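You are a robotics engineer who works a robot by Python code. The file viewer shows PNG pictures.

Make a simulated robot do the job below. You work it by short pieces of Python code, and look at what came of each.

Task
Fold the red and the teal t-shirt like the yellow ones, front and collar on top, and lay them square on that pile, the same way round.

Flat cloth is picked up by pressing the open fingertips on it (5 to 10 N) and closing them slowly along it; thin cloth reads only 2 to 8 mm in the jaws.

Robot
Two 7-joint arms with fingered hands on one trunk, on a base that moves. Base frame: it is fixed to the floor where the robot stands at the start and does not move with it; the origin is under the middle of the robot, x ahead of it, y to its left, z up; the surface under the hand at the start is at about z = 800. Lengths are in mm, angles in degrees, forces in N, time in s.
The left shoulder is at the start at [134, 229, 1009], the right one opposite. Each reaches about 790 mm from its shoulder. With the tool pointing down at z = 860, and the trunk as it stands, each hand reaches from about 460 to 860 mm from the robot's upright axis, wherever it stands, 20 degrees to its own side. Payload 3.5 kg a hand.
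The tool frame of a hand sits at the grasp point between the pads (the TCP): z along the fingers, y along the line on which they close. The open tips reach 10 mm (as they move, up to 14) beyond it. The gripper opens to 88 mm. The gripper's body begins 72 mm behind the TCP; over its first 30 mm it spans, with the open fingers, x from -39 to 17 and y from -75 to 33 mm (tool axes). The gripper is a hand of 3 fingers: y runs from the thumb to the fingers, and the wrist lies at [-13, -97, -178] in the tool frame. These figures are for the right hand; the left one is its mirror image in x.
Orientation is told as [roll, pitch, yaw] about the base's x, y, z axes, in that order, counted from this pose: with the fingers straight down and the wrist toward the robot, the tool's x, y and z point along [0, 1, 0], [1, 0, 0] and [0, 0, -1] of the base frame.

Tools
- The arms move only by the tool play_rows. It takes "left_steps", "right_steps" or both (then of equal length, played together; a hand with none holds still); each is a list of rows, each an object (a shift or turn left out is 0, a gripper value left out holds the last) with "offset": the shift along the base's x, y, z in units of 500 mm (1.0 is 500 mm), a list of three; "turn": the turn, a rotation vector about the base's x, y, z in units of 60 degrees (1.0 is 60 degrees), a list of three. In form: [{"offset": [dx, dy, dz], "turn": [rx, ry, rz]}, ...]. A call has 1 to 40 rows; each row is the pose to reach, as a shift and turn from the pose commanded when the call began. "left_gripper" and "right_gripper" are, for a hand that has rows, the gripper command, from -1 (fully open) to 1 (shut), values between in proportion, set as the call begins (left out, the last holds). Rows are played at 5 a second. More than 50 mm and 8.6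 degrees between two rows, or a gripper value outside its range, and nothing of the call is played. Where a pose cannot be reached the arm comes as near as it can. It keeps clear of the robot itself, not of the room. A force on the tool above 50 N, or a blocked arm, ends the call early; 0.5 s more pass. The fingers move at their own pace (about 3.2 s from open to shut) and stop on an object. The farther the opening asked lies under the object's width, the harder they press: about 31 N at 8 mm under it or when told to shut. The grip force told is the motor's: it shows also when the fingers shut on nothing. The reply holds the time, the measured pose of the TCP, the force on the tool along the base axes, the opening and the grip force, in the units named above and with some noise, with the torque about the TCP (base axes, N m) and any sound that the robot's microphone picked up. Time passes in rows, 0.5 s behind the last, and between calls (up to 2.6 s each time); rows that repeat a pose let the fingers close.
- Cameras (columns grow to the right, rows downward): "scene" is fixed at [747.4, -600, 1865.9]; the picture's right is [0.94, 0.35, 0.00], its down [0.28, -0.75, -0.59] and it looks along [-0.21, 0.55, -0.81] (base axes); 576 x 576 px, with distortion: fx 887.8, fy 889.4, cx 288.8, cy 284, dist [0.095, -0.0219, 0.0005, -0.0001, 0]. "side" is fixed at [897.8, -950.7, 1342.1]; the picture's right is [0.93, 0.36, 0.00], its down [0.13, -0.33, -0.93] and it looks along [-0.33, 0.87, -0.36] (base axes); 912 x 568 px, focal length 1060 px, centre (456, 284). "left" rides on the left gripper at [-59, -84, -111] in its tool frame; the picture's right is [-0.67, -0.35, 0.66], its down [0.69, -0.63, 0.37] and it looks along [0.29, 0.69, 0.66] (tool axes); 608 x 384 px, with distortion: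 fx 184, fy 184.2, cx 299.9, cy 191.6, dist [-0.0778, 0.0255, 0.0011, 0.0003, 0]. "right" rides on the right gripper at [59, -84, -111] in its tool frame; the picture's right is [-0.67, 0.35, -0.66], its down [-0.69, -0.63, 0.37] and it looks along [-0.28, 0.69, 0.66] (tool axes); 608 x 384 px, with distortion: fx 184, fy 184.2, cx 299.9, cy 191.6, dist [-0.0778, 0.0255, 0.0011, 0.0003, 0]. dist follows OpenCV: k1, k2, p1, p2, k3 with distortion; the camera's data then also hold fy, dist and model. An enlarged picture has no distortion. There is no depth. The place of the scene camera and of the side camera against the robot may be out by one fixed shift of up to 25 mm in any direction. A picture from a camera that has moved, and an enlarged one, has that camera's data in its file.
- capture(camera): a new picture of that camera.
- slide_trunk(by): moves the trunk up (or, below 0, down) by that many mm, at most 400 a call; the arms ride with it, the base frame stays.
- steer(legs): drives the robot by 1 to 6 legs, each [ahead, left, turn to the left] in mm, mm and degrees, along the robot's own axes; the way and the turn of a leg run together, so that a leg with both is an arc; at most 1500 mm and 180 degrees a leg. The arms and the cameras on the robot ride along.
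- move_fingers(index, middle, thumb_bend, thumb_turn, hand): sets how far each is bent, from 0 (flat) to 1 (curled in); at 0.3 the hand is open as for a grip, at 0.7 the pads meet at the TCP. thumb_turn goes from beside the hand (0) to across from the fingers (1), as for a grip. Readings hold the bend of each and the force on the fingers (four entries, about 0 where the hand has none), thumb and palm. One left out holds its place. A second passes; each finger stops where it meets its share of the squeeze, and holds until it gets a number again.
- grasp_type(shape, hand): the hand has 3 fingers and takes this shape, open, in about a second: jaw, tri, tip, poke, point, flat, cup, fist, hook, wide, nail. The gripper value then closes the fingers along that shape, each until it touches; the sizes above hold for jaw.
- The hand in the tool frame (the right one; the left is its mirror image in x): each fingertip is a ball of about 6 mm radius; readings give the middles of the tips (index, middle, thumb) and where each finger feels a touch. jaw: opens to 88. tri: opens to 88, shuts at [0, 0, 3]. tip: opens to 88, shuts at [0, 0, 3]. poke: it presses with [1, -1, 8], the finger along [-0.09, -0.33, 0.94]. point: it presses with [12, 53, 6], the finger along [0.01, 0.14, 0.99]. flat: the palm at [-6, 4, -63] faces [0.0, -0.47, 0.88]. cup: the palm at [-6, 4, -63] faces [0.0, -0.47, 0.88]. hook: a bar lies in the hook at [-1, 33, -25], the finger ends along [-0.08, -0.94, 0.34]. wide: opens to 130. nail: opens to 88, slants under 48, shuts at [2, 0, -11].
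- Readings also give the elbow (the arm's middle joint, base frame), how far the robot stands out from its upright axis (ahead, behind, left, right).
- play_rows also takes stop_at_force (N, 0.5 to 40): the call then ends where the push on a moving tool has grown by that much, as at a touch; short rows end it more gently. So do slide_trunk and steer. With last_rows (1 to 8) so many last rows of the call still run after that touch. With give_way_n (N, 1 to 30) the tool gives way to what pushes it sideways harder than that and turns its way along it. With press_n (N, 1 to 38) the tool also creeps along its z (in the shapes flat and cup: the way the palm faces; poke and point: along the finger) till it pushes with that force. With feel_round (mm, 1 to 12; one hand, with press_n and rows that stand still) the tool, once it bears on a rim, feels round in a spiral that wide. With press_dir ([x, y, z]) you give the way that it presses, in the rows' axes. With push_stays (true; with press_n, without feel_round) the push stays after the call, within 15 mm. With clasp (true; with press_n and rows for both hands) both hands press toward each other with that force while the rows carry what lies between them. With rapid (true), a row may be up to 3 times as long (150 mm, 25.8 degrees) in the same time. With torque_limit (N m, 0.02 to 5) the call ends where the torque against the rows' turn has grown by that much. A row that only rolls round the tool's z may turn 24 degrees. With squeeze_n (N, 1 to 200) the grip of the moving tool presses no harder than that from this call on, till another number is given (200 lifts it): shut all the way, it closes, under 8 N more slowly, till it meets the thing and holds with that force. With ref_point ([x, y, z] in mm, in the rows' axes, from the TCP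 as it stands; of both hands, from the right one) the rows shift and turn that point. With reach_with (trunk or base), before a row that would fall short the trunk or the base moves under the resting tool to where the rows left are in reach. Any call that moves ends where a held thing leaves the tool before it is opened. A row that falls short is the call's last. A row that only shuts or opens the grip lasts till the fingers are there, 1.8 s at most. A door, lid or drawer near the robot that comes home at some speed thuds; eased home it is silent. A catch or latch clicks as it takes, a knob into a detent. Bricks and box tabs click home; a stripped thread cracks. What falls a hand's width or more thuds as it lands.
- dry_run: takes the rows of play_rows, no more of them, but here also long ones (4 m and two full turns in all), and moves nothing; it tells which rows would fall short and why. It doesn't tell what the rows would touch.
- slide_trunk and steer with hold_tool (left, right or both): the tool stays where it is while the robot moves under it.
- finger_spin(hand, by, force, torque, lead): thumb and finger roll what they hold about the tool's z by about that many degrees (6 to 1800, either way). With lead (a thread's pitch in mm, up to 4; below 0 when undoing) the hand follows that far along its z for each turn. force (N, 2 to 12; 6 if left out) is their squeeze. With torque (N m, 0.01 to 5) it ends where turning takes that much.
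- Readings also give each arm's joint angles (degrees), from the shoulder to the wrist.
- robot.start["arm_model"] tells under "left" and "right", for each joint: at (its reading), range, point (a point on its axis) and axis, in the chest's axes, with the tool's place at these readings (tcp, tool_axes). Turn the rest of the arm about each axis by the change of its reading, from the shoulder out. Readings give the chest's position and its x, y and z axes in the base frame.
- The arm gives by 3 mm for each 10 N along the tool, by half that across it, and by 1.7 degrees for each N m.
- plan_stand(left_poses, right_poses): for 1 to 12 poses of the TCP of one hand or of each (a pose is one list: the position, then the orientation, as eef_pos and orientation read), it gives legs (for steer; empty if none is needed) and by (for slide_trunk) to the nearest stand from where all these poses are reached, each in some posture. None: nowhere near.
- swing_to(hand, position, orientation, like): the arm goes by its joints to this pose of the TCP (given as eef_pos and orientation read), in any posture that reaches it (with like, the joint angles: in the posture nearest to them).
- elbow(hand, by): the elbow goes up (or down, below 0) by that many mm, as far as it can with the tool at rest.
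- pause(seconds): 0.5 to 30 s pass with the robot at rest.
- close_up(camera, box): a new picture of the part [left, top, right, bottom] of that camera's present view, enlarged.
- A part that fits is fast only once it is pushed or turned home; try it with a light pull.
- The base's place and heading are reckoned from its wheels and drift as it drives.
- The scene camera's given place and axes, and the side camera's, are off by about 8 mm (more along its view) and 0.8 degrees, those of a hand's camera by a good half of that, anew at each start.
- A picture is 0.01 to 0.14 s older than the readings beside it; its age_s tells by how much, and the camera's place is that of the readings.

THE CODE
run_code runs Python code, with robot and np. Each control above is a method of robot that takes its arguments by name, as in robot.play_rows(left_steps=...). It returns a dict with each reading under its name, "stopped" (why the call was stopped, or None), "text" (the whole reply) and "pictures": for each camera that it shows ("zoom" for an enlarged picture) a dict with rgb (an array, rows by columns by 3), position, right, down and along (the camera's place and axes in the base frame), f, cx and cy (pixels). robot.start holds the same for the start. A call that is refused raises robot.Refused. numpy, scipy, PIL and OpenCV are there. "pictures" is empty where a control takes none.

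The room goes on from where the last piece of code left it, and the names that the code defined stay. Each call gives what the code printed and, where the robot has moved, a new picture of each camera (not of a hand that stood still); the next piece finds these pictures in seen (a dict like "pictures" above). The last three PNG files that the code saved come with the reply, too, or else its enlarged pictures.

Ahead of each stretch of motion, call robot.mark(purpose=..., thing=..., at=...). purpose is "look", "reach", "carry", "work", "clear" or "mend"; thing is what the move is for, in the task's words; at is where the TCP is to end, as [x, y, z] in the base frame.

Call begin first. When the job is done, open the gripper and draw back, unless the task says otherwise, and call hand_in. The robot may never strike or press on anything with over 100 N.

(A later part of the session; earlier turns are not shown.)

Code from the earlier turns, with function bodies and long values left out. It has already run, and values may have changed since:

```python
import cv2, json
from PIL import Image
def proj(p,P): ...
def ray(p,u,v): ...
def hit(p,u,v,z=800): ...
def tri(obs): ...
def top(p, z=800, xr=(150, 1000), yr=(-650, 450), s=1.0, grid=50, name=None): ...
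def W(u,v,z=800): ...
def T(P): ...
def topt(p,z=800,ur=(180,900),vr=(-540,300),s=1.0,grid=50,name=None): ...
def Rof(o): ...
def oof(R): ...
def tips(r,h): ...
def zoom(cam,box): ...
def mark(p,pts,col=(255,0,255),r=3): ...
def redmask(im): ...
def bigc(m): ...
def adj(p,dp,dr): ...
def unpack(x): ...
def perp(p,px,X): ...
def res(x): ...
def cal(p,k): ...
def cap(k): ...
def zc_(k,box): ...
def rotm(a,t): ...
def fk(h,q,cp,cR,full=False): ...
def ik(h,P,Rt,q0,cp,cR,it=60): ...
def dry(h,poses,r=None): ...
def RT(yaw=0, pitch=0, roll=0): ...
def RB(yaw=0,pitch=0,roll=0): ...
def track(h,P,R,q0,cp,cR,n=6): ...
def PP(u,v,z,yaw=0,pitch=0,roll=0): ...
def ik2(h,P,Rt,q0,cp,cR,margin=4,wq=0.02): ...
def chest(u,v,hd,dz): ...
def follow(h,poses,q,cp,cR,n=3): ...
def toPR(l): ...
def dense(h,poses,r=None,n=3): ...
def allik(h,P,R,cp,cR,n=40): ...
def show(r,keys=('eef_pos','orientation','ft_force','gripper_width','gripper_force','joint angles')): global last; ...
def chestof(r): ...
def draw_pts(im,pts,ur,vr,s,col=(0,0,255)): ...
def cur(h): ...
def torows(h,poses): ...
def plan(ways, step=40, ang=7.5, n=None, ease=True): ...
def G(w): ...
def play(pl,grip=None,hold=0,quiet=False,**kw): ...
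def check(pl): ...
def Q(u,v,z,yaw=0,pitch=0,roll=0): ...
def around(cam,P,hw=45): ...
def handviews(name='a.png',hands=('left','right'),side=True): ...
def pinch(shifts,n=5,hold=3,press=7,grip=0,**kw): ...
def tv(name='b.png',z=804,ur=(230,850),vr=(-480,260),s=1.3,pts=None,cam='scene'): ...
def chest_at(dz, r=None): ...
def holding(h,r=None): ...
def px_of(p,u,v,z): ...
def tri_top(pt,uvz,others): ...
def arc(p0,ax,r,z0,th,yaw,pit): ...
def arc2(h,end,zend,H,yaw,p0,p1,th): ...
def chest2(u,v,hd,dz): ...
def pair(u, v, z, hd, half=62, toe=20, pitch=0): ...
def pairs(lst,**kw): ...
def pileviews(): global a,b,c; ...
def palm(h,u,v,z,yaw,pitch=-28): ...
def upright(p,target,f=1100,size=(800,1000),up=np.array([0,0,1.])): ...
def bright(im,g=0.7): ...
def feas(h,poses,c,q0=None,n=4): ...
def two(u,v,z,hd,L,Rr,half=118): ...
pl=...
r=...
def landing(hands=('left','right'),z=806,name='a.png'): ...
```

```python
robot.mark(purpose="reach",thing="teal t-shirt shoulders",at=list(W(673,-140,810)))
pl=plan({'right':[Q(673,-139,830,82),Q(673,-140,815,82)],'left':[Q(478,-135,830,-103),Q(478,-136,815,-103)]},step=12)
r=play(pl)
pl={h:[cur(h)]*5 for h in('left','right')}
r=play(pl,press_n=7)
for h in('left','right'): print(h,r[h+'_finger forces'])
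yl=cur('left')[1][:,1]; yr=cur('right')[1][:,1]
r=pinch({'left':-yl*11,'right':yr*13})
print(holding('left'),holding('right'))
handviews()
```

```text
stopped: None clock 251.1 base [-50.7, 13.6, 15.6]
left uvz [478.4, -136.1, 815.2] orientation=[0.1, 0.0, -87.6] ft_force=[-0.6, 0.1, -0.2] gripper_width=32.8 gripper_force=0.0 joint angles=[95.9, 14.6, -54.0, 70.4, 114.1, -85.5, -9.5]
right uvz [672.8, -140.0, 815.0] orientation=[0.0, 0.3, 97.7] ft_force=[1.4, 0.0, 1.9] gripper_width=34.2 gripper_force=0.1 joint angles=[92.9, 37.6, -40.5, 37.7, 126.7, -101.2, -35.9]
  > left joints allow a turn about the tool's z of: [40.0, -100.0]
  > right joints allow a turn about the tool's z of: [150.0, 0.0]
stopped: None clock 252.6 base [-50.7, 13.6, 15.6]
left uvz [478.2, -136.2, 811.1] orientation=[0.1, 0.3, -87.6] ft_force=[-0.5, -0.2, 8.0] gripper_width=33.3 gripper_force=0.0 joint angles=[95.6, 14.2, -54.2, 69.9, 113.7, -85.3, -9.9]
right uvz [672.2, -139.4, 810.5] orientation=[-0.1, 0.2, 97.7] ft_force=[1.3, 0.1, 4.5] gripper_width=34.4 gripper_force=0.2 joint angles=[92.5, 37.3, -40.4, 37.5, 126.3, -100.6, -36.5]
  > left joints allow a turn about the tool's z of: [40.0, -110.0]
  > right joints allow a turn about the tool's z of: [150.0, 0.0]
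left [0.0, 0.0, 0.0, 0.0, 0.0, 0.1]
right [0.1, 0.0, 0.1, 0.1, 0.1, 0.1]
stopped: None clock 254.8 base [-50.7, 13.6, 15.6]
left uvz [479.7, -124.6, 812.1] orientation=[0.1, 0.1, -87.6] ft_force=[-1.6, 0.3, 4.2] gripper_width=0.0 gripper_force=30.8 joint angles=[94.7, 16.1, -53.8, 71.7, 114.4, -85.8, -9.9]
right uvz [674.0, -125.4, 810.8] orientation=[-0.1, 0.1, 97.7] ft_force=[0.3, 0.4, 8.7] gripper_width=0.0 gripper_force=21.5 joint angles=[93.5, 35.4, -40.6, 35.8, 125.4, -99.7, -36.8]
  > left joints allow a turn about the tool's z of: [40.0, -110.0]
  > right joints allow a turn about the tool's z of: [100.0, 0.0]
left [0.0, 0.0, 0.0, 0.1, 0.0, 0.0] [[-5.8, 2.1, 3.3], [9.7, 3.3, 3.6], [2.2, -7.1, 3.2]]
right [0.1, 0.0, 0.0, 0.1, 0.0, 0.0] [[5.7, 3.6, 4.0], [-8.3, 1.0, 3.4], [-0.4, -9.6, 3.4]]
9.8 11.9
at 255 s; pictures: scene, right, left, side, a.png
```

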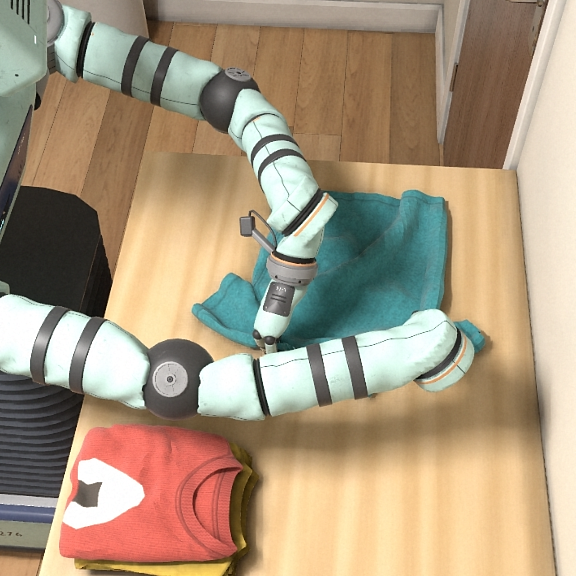

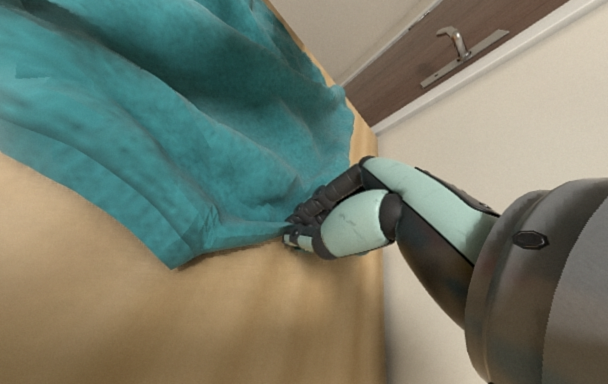

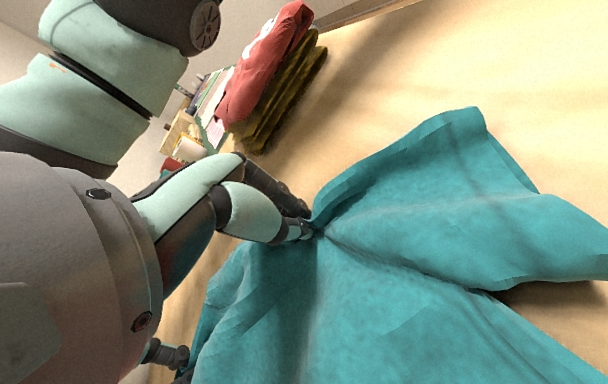

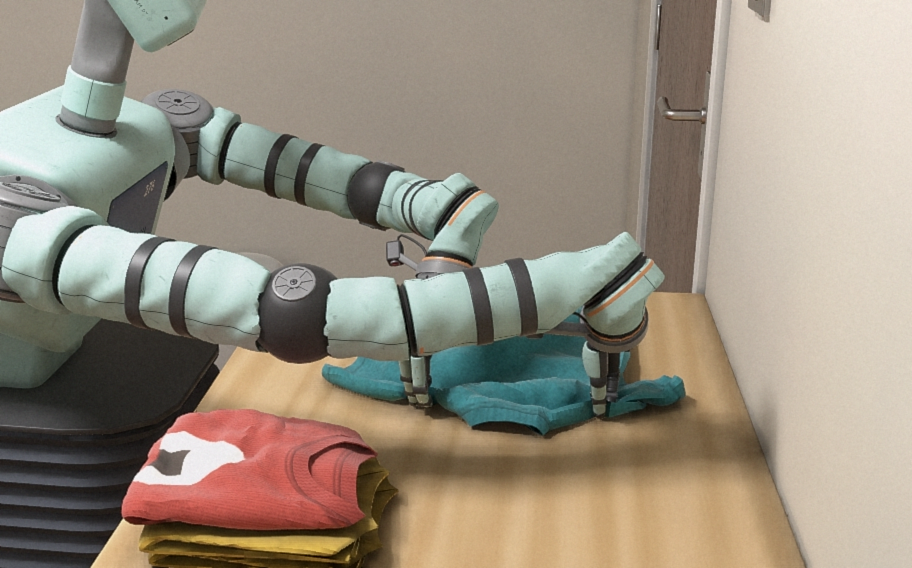

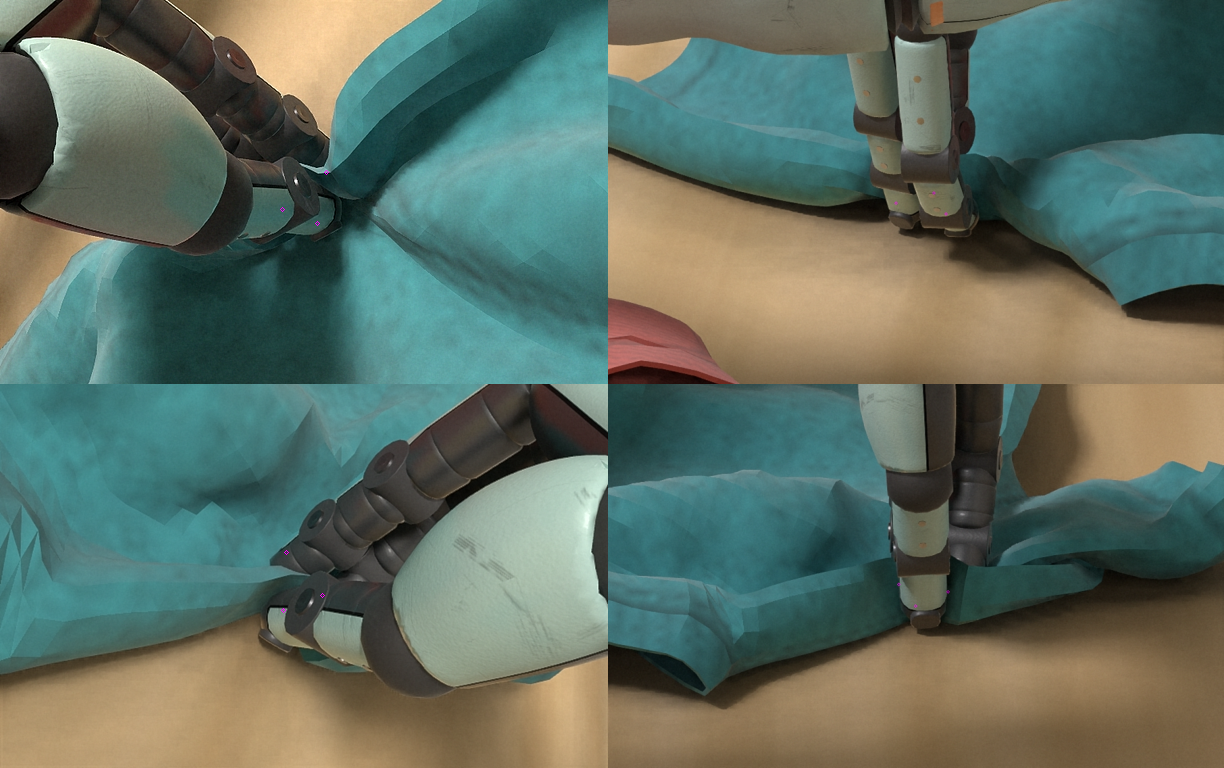

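```python
robot.mark(purpose="work",thing="teal t-shirt (hang it out flat)",at=list(W(638,125,1148)))
pl=plan({'right':[Q(673,-122,860,82,-5),Q(664,-70,950,82,-18),Q(652,10,1045,83,-32),Q(638,120,1148,85,-45)],
         'left':[Q(476,-121,860,-101,0),Q(461,-70,950,-97,-3),Q(445,10,1045,-93,-9),Q(428,120,1148,-90,-15)]})
if check(pl):
    r=play(pl,hold=1); print(holding('left'),holding('right'))
    Image.fromarray(zc_('side',[300,0,760,400])['rgb']).save('a.png')
```

```text
dry: every row is in reach
stopped: None clock 259.1 base [-50.7, 13.6, 15.6]
left uvz [429.5, 119.4, 1144.3] orientation=[-0.1, -14.9, -74.4] ft_force=[-0.2, -1.2, -2.3] gripper_width=0.0 gripper_force=31.2 joint angles=[109.3, 63.6, -31.6, 93.6, 159.4, -102.6, 15.3]
right uvz [638.2, 118.0, 1143.8] orientation=[0.1, -44.8, 100.7] ft_force=[-0.2, -1.4, 0.3] gripper_width=0.0 gripper_force=31.2 joint angles=[117.4, 21.6, -24.0, 30.3, 136.7, -81.4, -29.7]
  > left joints allow a turn about the tool's z of: [10.0, -140.0]
  > right joints allow a turn about the tool's z of: [130.0, 0.0]
8.1 8.3
at 260 s; pictures: scene, right, left, side, a.png
```

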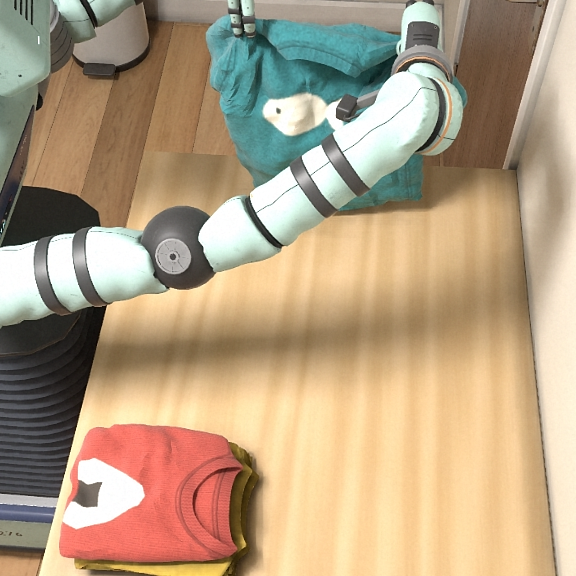

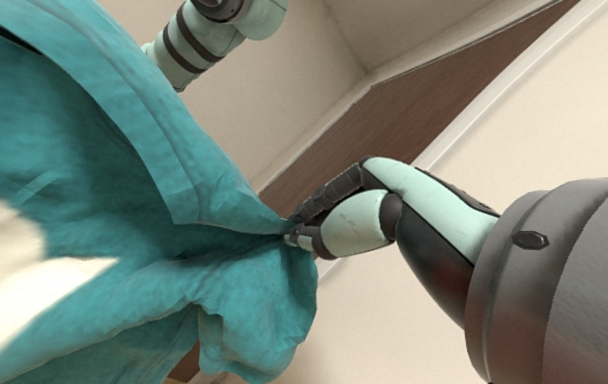

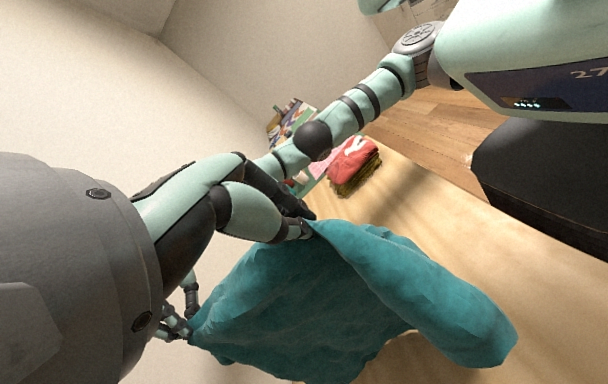

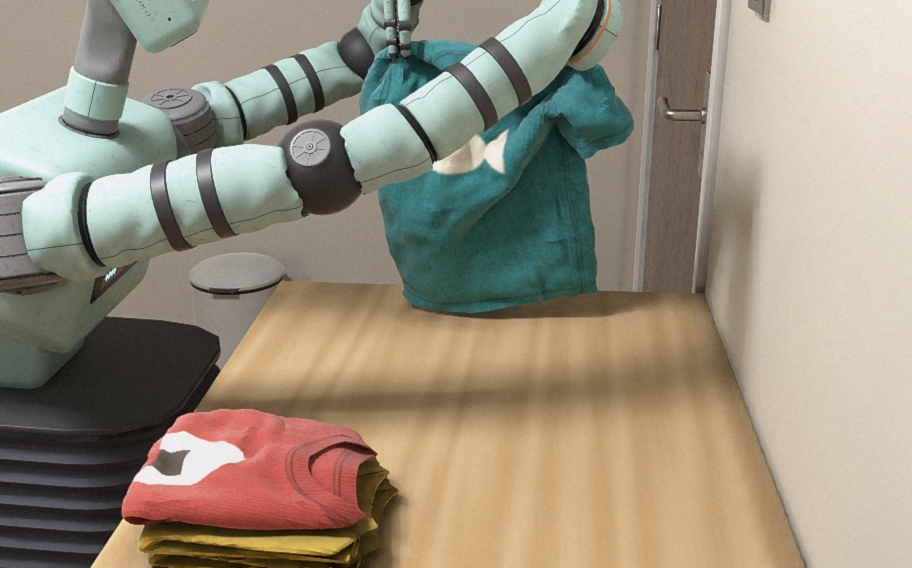

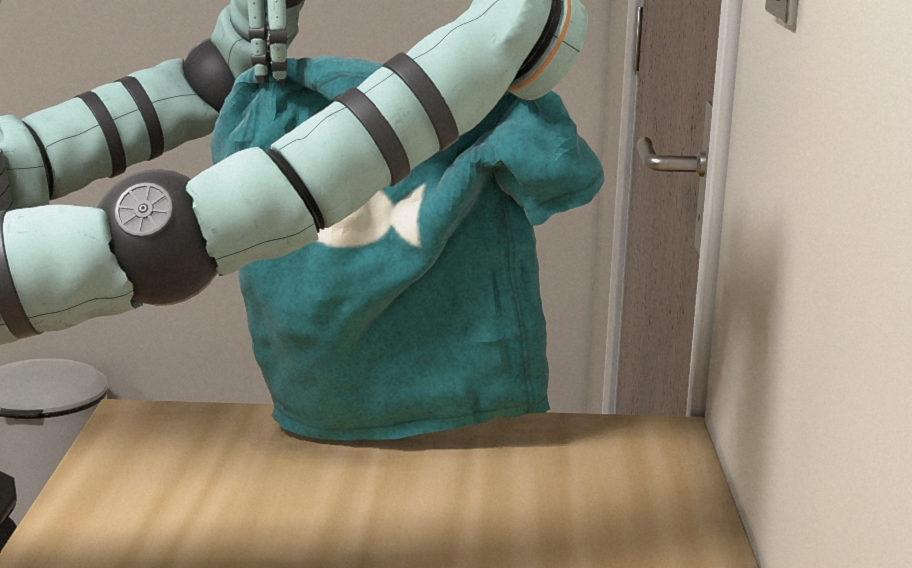

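```python
a=zc_('left',[150,170,540,384]); b=zc_('scene',[190,0,480,230]); c=zc_('right',[0,0,400,384])
Image.fromarray(bright(a['rgb'])).save('a.png'); Image.fromarray(bright(b['rgb'])).save('b.png'); Image.fromarray(bright(c['rgb'])).save('c.png')
ps=zc_('side',[300,0,760,400])
for q in [(278,425),(370,438),(548,411)]:
    print([T(hit(ps,*q,z=z)).round().tolist() for z in (800,810,820,830)])
```

```text
[[424.0, 187.0, 800.0], [428.0, 163.0, 810.0], [431.0, 138.0, 820.0], [435.0, 113.0, 830.0]]
[[515.0, 162.0, 800.0], [517.0, 138.0, 810.0], [518.0, 114.0, 820.0], [520.0, 89.0, 830.0]]
[[684.0, 248.0, 800.0], [682.0, 222.0, 810.0], [681.0, 196.0, 820.0], [680.0, 170.0, 830.0]]
at 260 s; pictures: a.png, b.png, c.png
```

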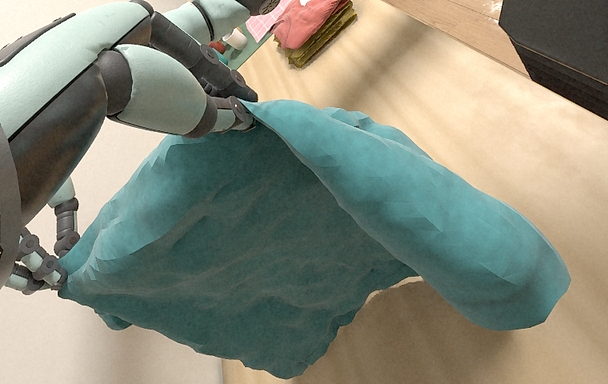

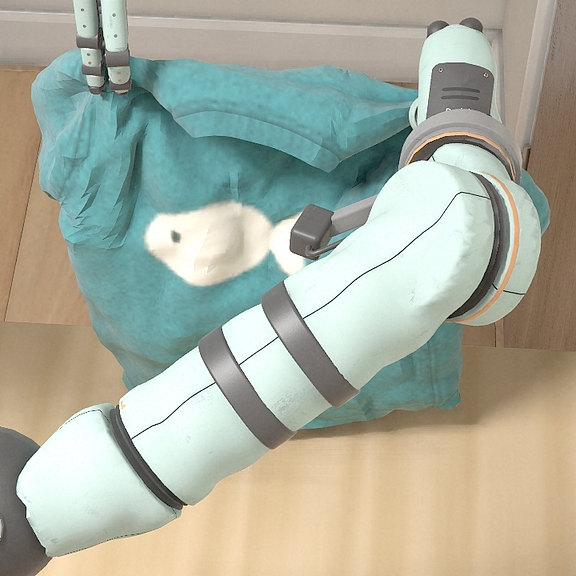

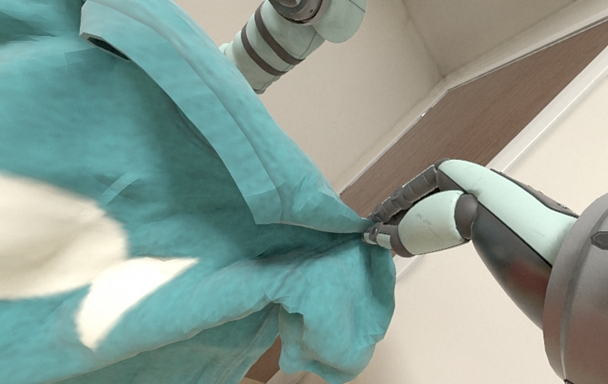

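```python
robot.mark(purpose="work",thing="teal t-shirt (lay it out flat)",at=list(W(650,-195,822)))
pts=[(65,1108,-43,-13),(0,1057,-40,-10),(-112,957,-36,-2),(-182,884,-32,6),(-206,848,-28,12),(-200,824,-24,14)]
uc=[535,537,541,544,544,544]
pl=plan({'right':[Q(c+106,v,z,84,pr_) for c,(v,z,pr_,pl__) in zip(uc,pts)],
         'left':[Q(c-106,v,z,-92,pl__) for c,(v,z,pr_,pl__) in zip(uc,pts)]},step=32)
if check(pl):
    r=play(pl); print(holding('left'),holding('right'))
    Image.fromarray(zc_('side',[260,230,760,500])['rgb']).save('a.png'); tv()
```

```text
dry: every row is in reach
stopped: None clock 264.5 base [-50.7, 13.6, 15.6]
left uvz [437.4, -199.6, 824.9] orientation=[0.0, 13.9, -75.9] ft_force=[-0.7, -0.4, 1.4] gripper_width=0.0 gripper_force=30.9 joint angles=[110.9, 2.5, -65.2, 60.1, 112.7, -87.1, 13.0]
right uvz [650.6, -199.8, 823.3] orientation=[0.2, -24.2, 99.8] ft_force=[0.3, -0.6, 0.6] gripper_width=0.0 gripper_force=30.9 joint angles=[79.8, 41.9, -15.3, 38.5, 139.3, -111.7, -43.4]
  > left joints allow a turn about the tool's z of: [10.0, -40.0]
  > right joints allow a turn about the tool's z of: [200.0, -10.0]
8.1 8.5
at 265 s; pictures: scene, right, left, side, a.png, b.png
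```

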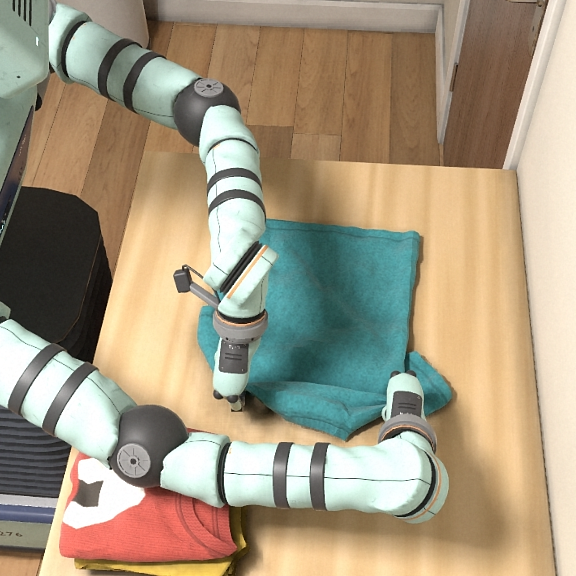

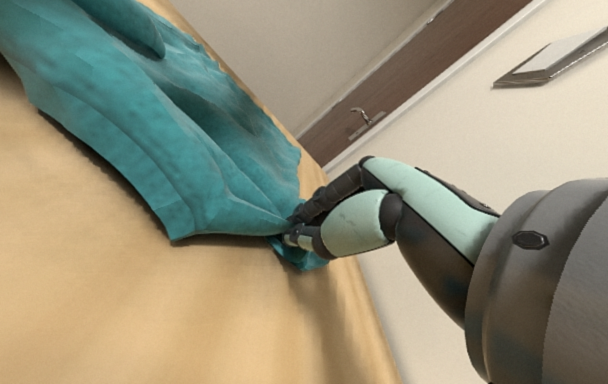

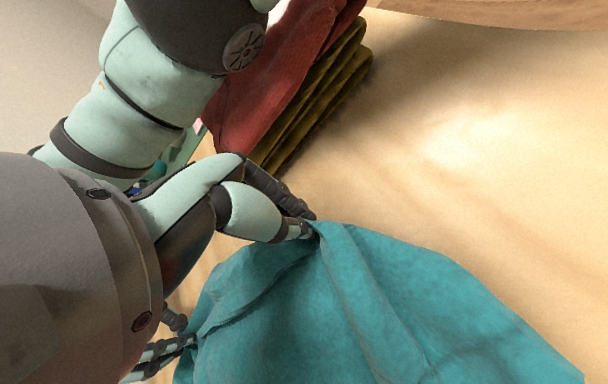

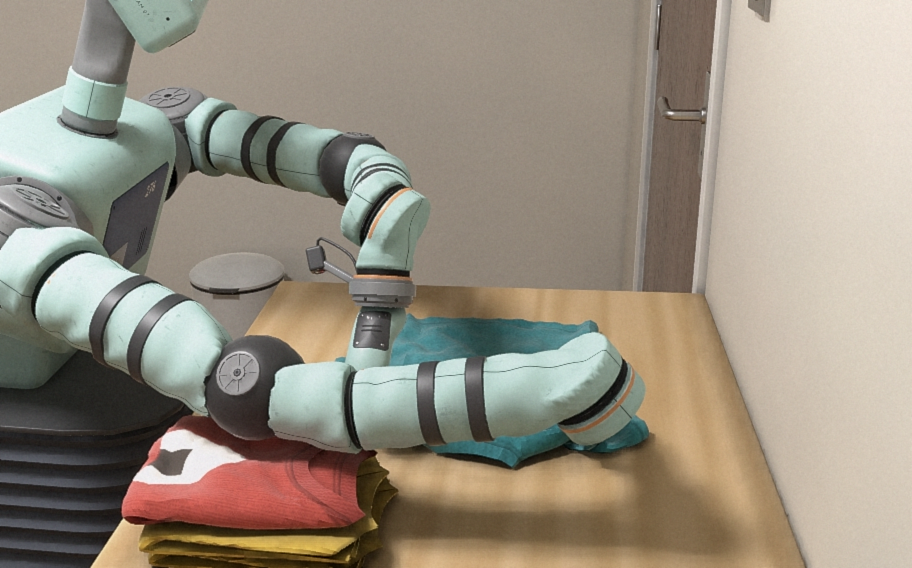

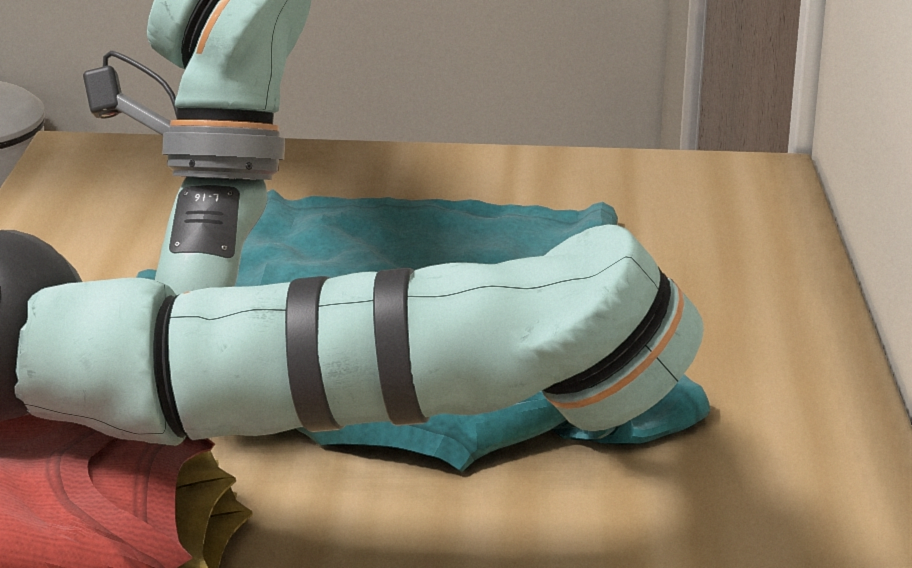

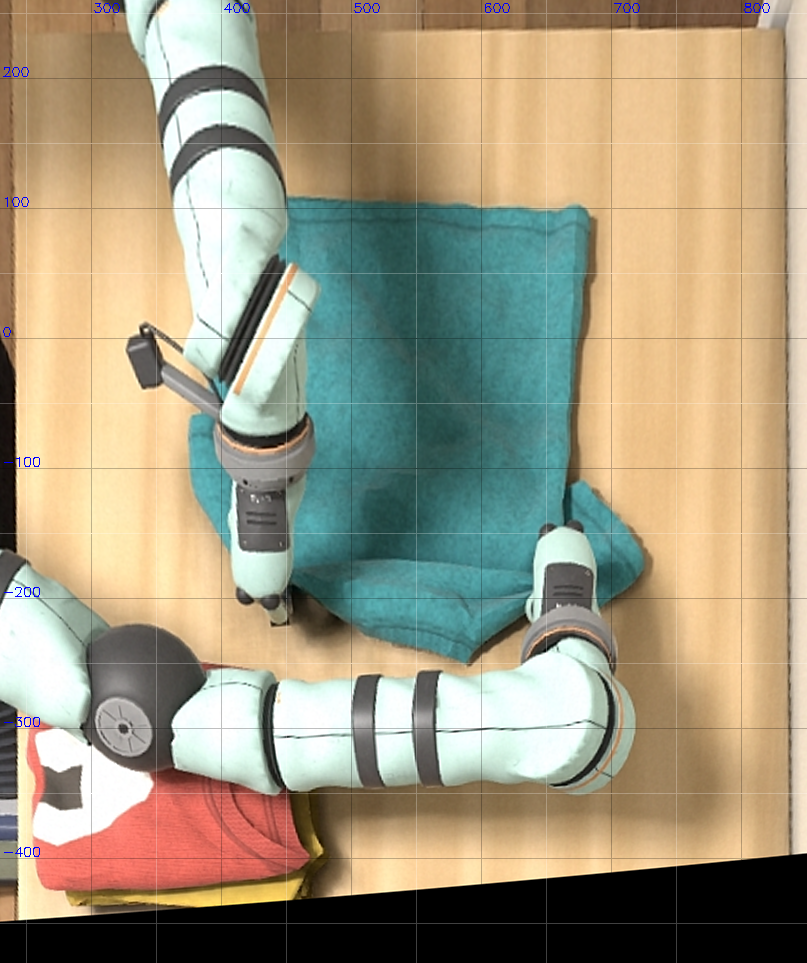

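```python
print(T(last['right_elbow']),T(last['left_elbow']))
robot.mark(purpose="clear",thing="teal t-shirt",at=list(W(690,-170,950)))
pl=plan({'right':[Q(651,-203,818,84,-18),Q(652,-218,826,84,-10),Q(655,-226,865,80,-5),Q(675,-205,930,50,0),Q(690,-170,950,15,0)],
         'left':[Q(437,-202,819,-92,10),Q(436,-214,828,-92,6),Q(436,-217,868,-88,3),Q(490,-90,950,-55,0),Q(590,110,965,-10,0)]},step=40)
pl={h:[cur(h)]*1+p for h,p in pl.items()}
print(len(pl['left']),[T(p[0]).round().tolist() for p in pl['right'][:8]])
if check(pl):
    r=play(pl,{'left':30,'right':30}); print(T(last['right_elbow']))
    Image.fromarray(zc_('side',[260,230,760,500])['rgb']).save('a.png'); tv()
```

```text
[ 357.31342809 -328.96217732  924.        ] [367.44256656 128.35871719 999.        ]
16 [[651.0, -200.0, 823.0], [651.0, -202.0, 818.0], [651.0, -209.0, 820.0], [653.0, -220.0, 831.0], [655.0, -226.0, 868.0], [660.0, -225.0, 888.0], [665.0, -220.0, 906.0], [670.0, -213.0, 920.0]]
dry: every row is in reach
stopped: None clock 269.2 base [-50.7, 13.6, 15.6]
left uvz [590.4, 110.7, 964.9] orientation=[0.2, 0.2, 5.4] ft_force=[-0.9, 0.1, 0.7] gripper_width=30.5 gripper_force=0.1 joint angles=[116.3, 57.2, -70.7, 96.3, 103.0, -93.2, 85.4]
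right uvz [689.5, -168.7, 950.5] orientation=[-0.1, 0.0, 30.4] ft_force=[1.4, -1.0, 1.1] gripper_width=30.8 gripper_force=0.0 joint angles=[97.4, 51.2, -41.7, 69.7, 94.5, -96.6, 49.1]
  > left joints allow a turn about the tool's z of: [110.0, -90.0]
  > right joints allow a turn about the tool's z of: [90.0, -50.0]
[ 366.55003507 -336.75224096 1015.        ]
at 269 s; pictures: scene, right, left, side, a.png, b.png
```

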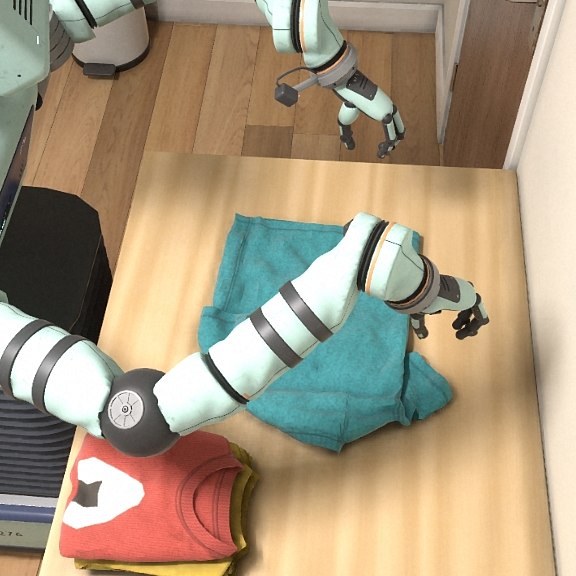

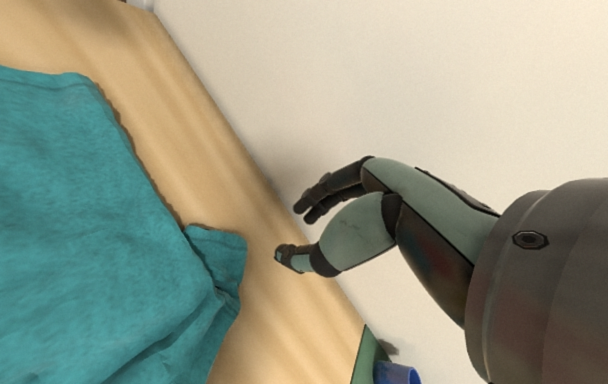

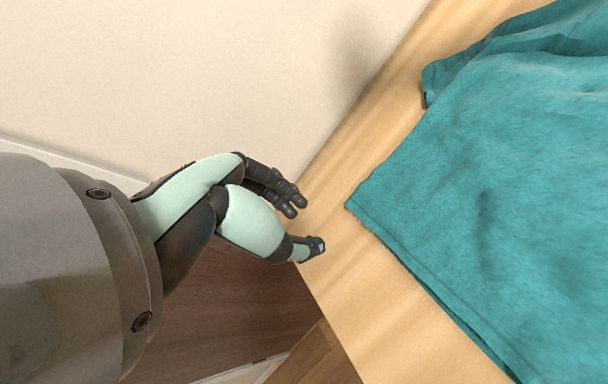

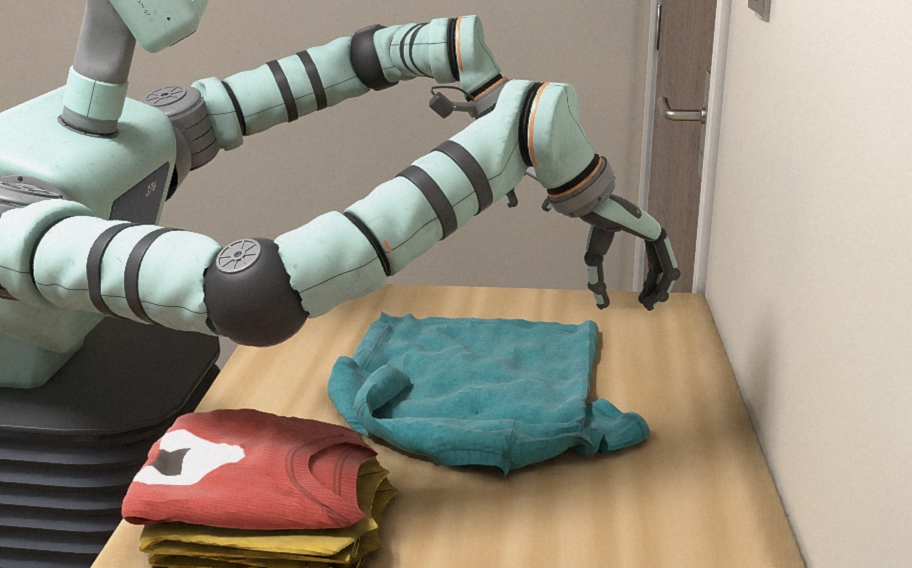

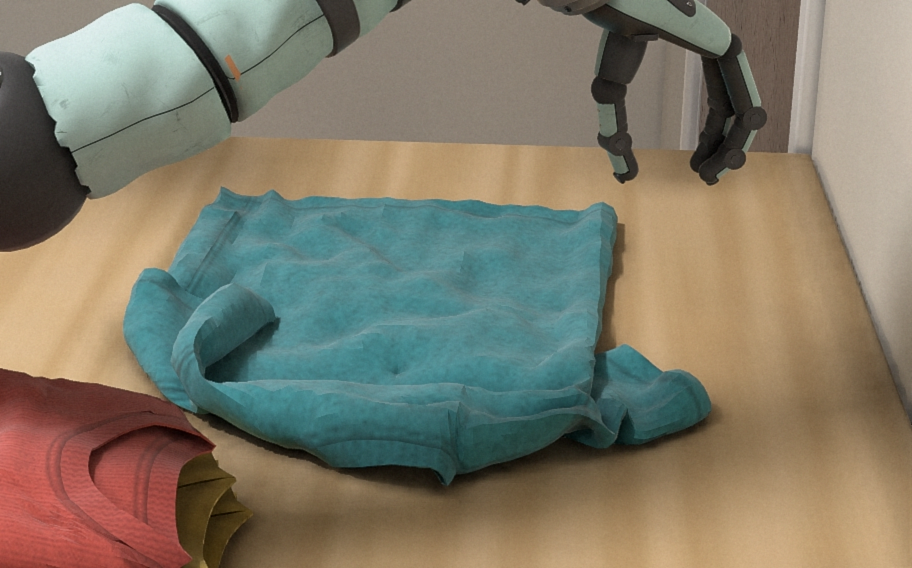

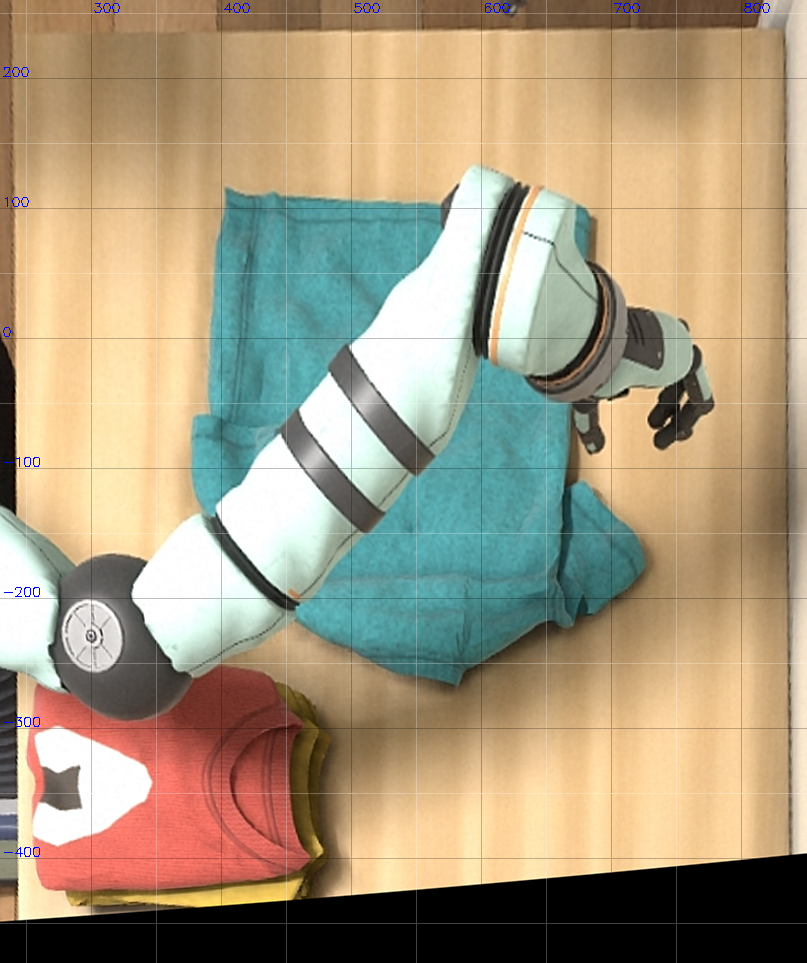

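```python
ps=zc_('side',[310,330,670,490]); Image.fromarray(bright(ps['rgb'])).save('a.png')
pc=zc_('scene',[180,200,470,470]); Image.fromarray(topt(pc,z=806,ur=(350,760),vr=(-300,140),s=2.2)).save('b.png')
pr=cap('right'); pl_=cap('left')
Image.fromarray(np.hstack([topt(pl_,z=806,ur=(350,760),vr=(-300,140),s=1.8),topt(pr,z=806,ur=(350,760),vr=(-300,140),s=1.8)])).save('c.png')
```

```text
at 269 s; pictures: a.png, b.png, c.png
```

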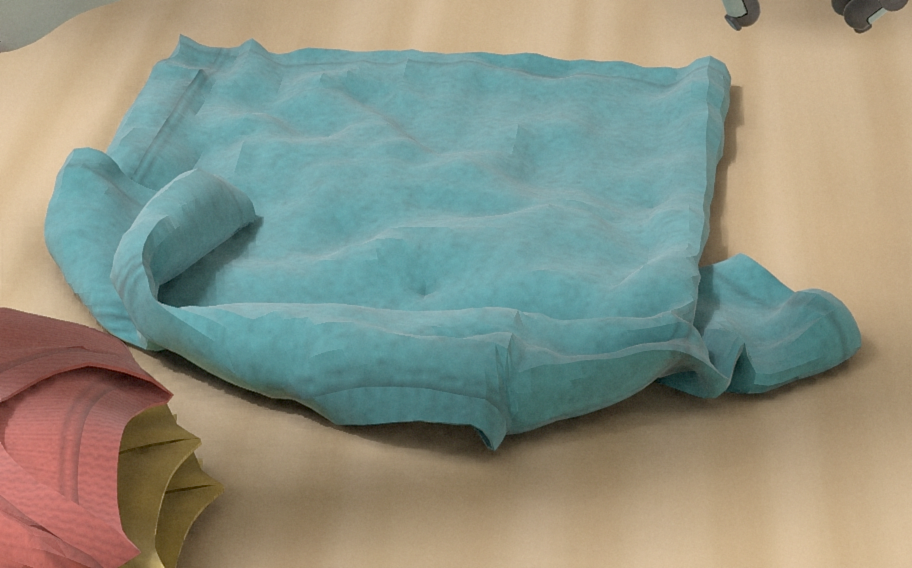

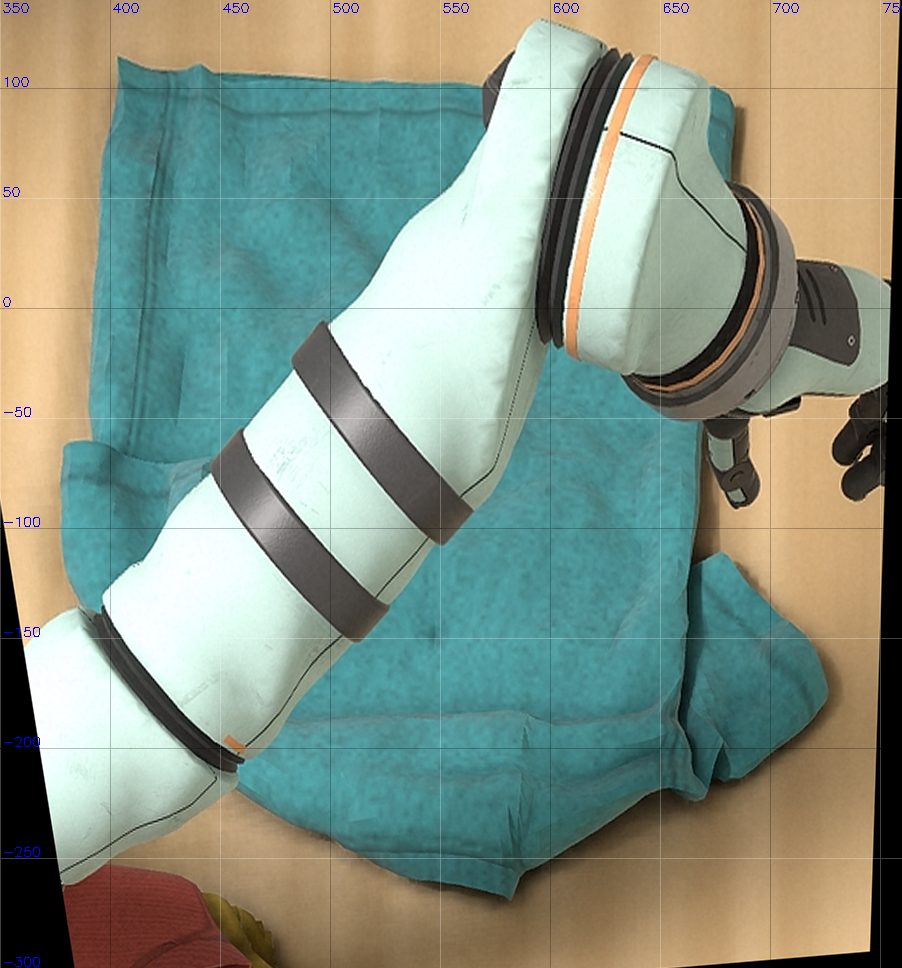

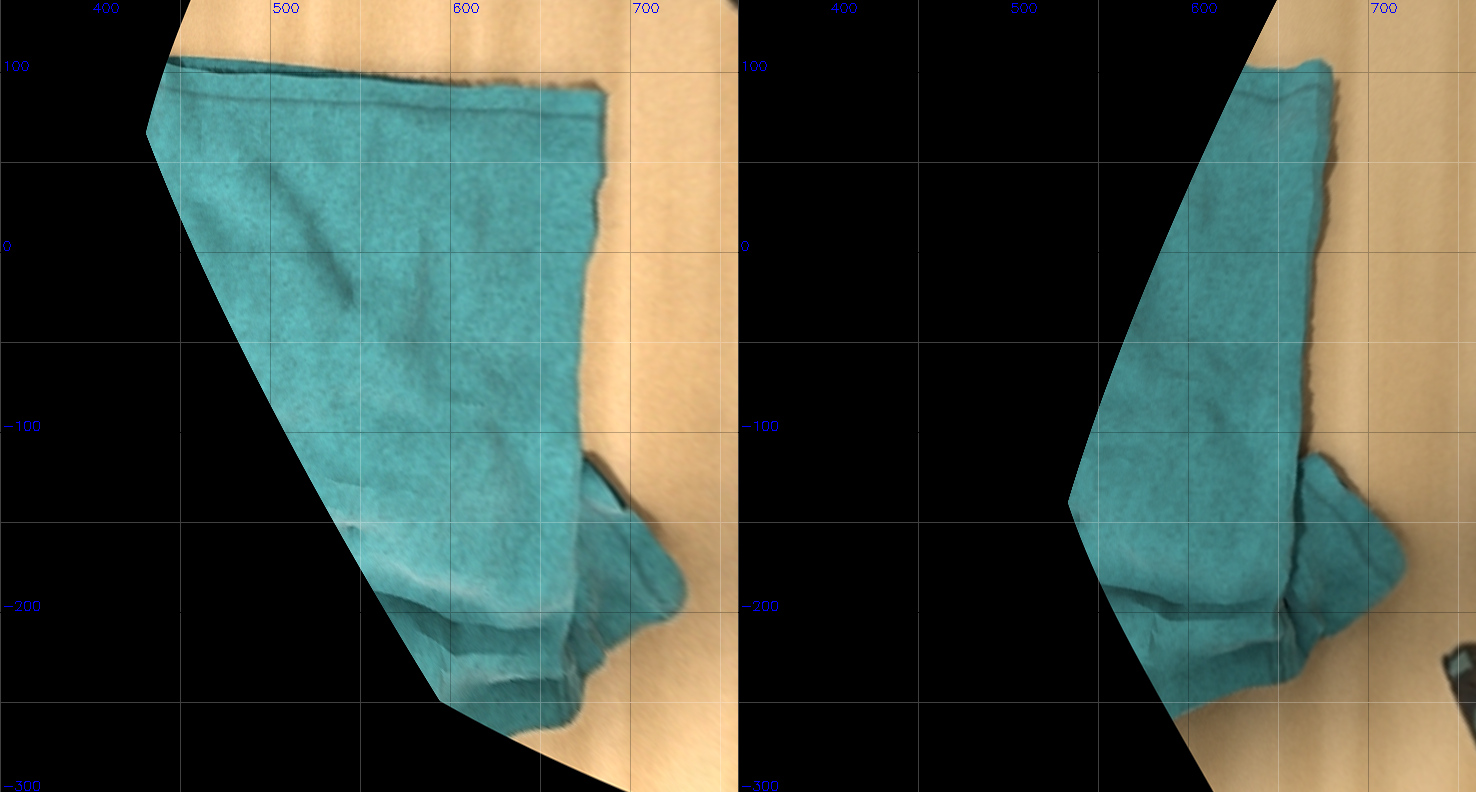

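```python
robot.mark(purpose="reach",thing="teal t-shirt far sleeve and hem corner",at=list(W(708,-170,835)))
pl=plan({'right':[Q(705,-170,880,6),Q(708,-170,838,4)],
         'left':[Q(655,78,885,-5),Q(666,70,836,-4)]})
if check(pl):
    r=play(pl,{'left':28,'right':30}); print(T(last['right_elbow']))
    landing()
```

```text
dry: every row is in reach
stopped: None clock 271.2 base [-50.7, 13.6, 15.6]
left uvz [665.6, 68.9, 835.9] orientation=[0.2, -0.1, 11.7] ft_force=[-0.8, 0.2, 0.1] gripper_width=29.7 gripper_force=0.2 joint angles=[106.0, 39.5, -75.3, 75.5, 83.8, -81.4, 84.6]
right uvz [708.6, -171.2, 837.8] orientation=[0.0, -0.1, 20.0] ft_force=[1.3, -0.1, 0.7] gripper_width=30.8 gripper_force=0.0 joint angles=[88.5, 48.0, -47.6, 69.6, 79.3, -84.0, 57.5]
  > left joints allow a turn about the tool's z of: [80.0, -70.0]
  > right joints allow a turn about the tool's z of: [70.0, -60.0]
[ 364.20316072 -334.01505613  965.        ]
left [[685.0, 64.0, 806.0], [686.0, 77.0, 806.0], [644.0, 71.0, 806.0]]
right [[730.0, -164.0, 806.0], [730.0, -179.0, 806.0], [687.0, -172.0, 806.0]]
at 271 s; pictures: scene, right, left, side, a.png
```

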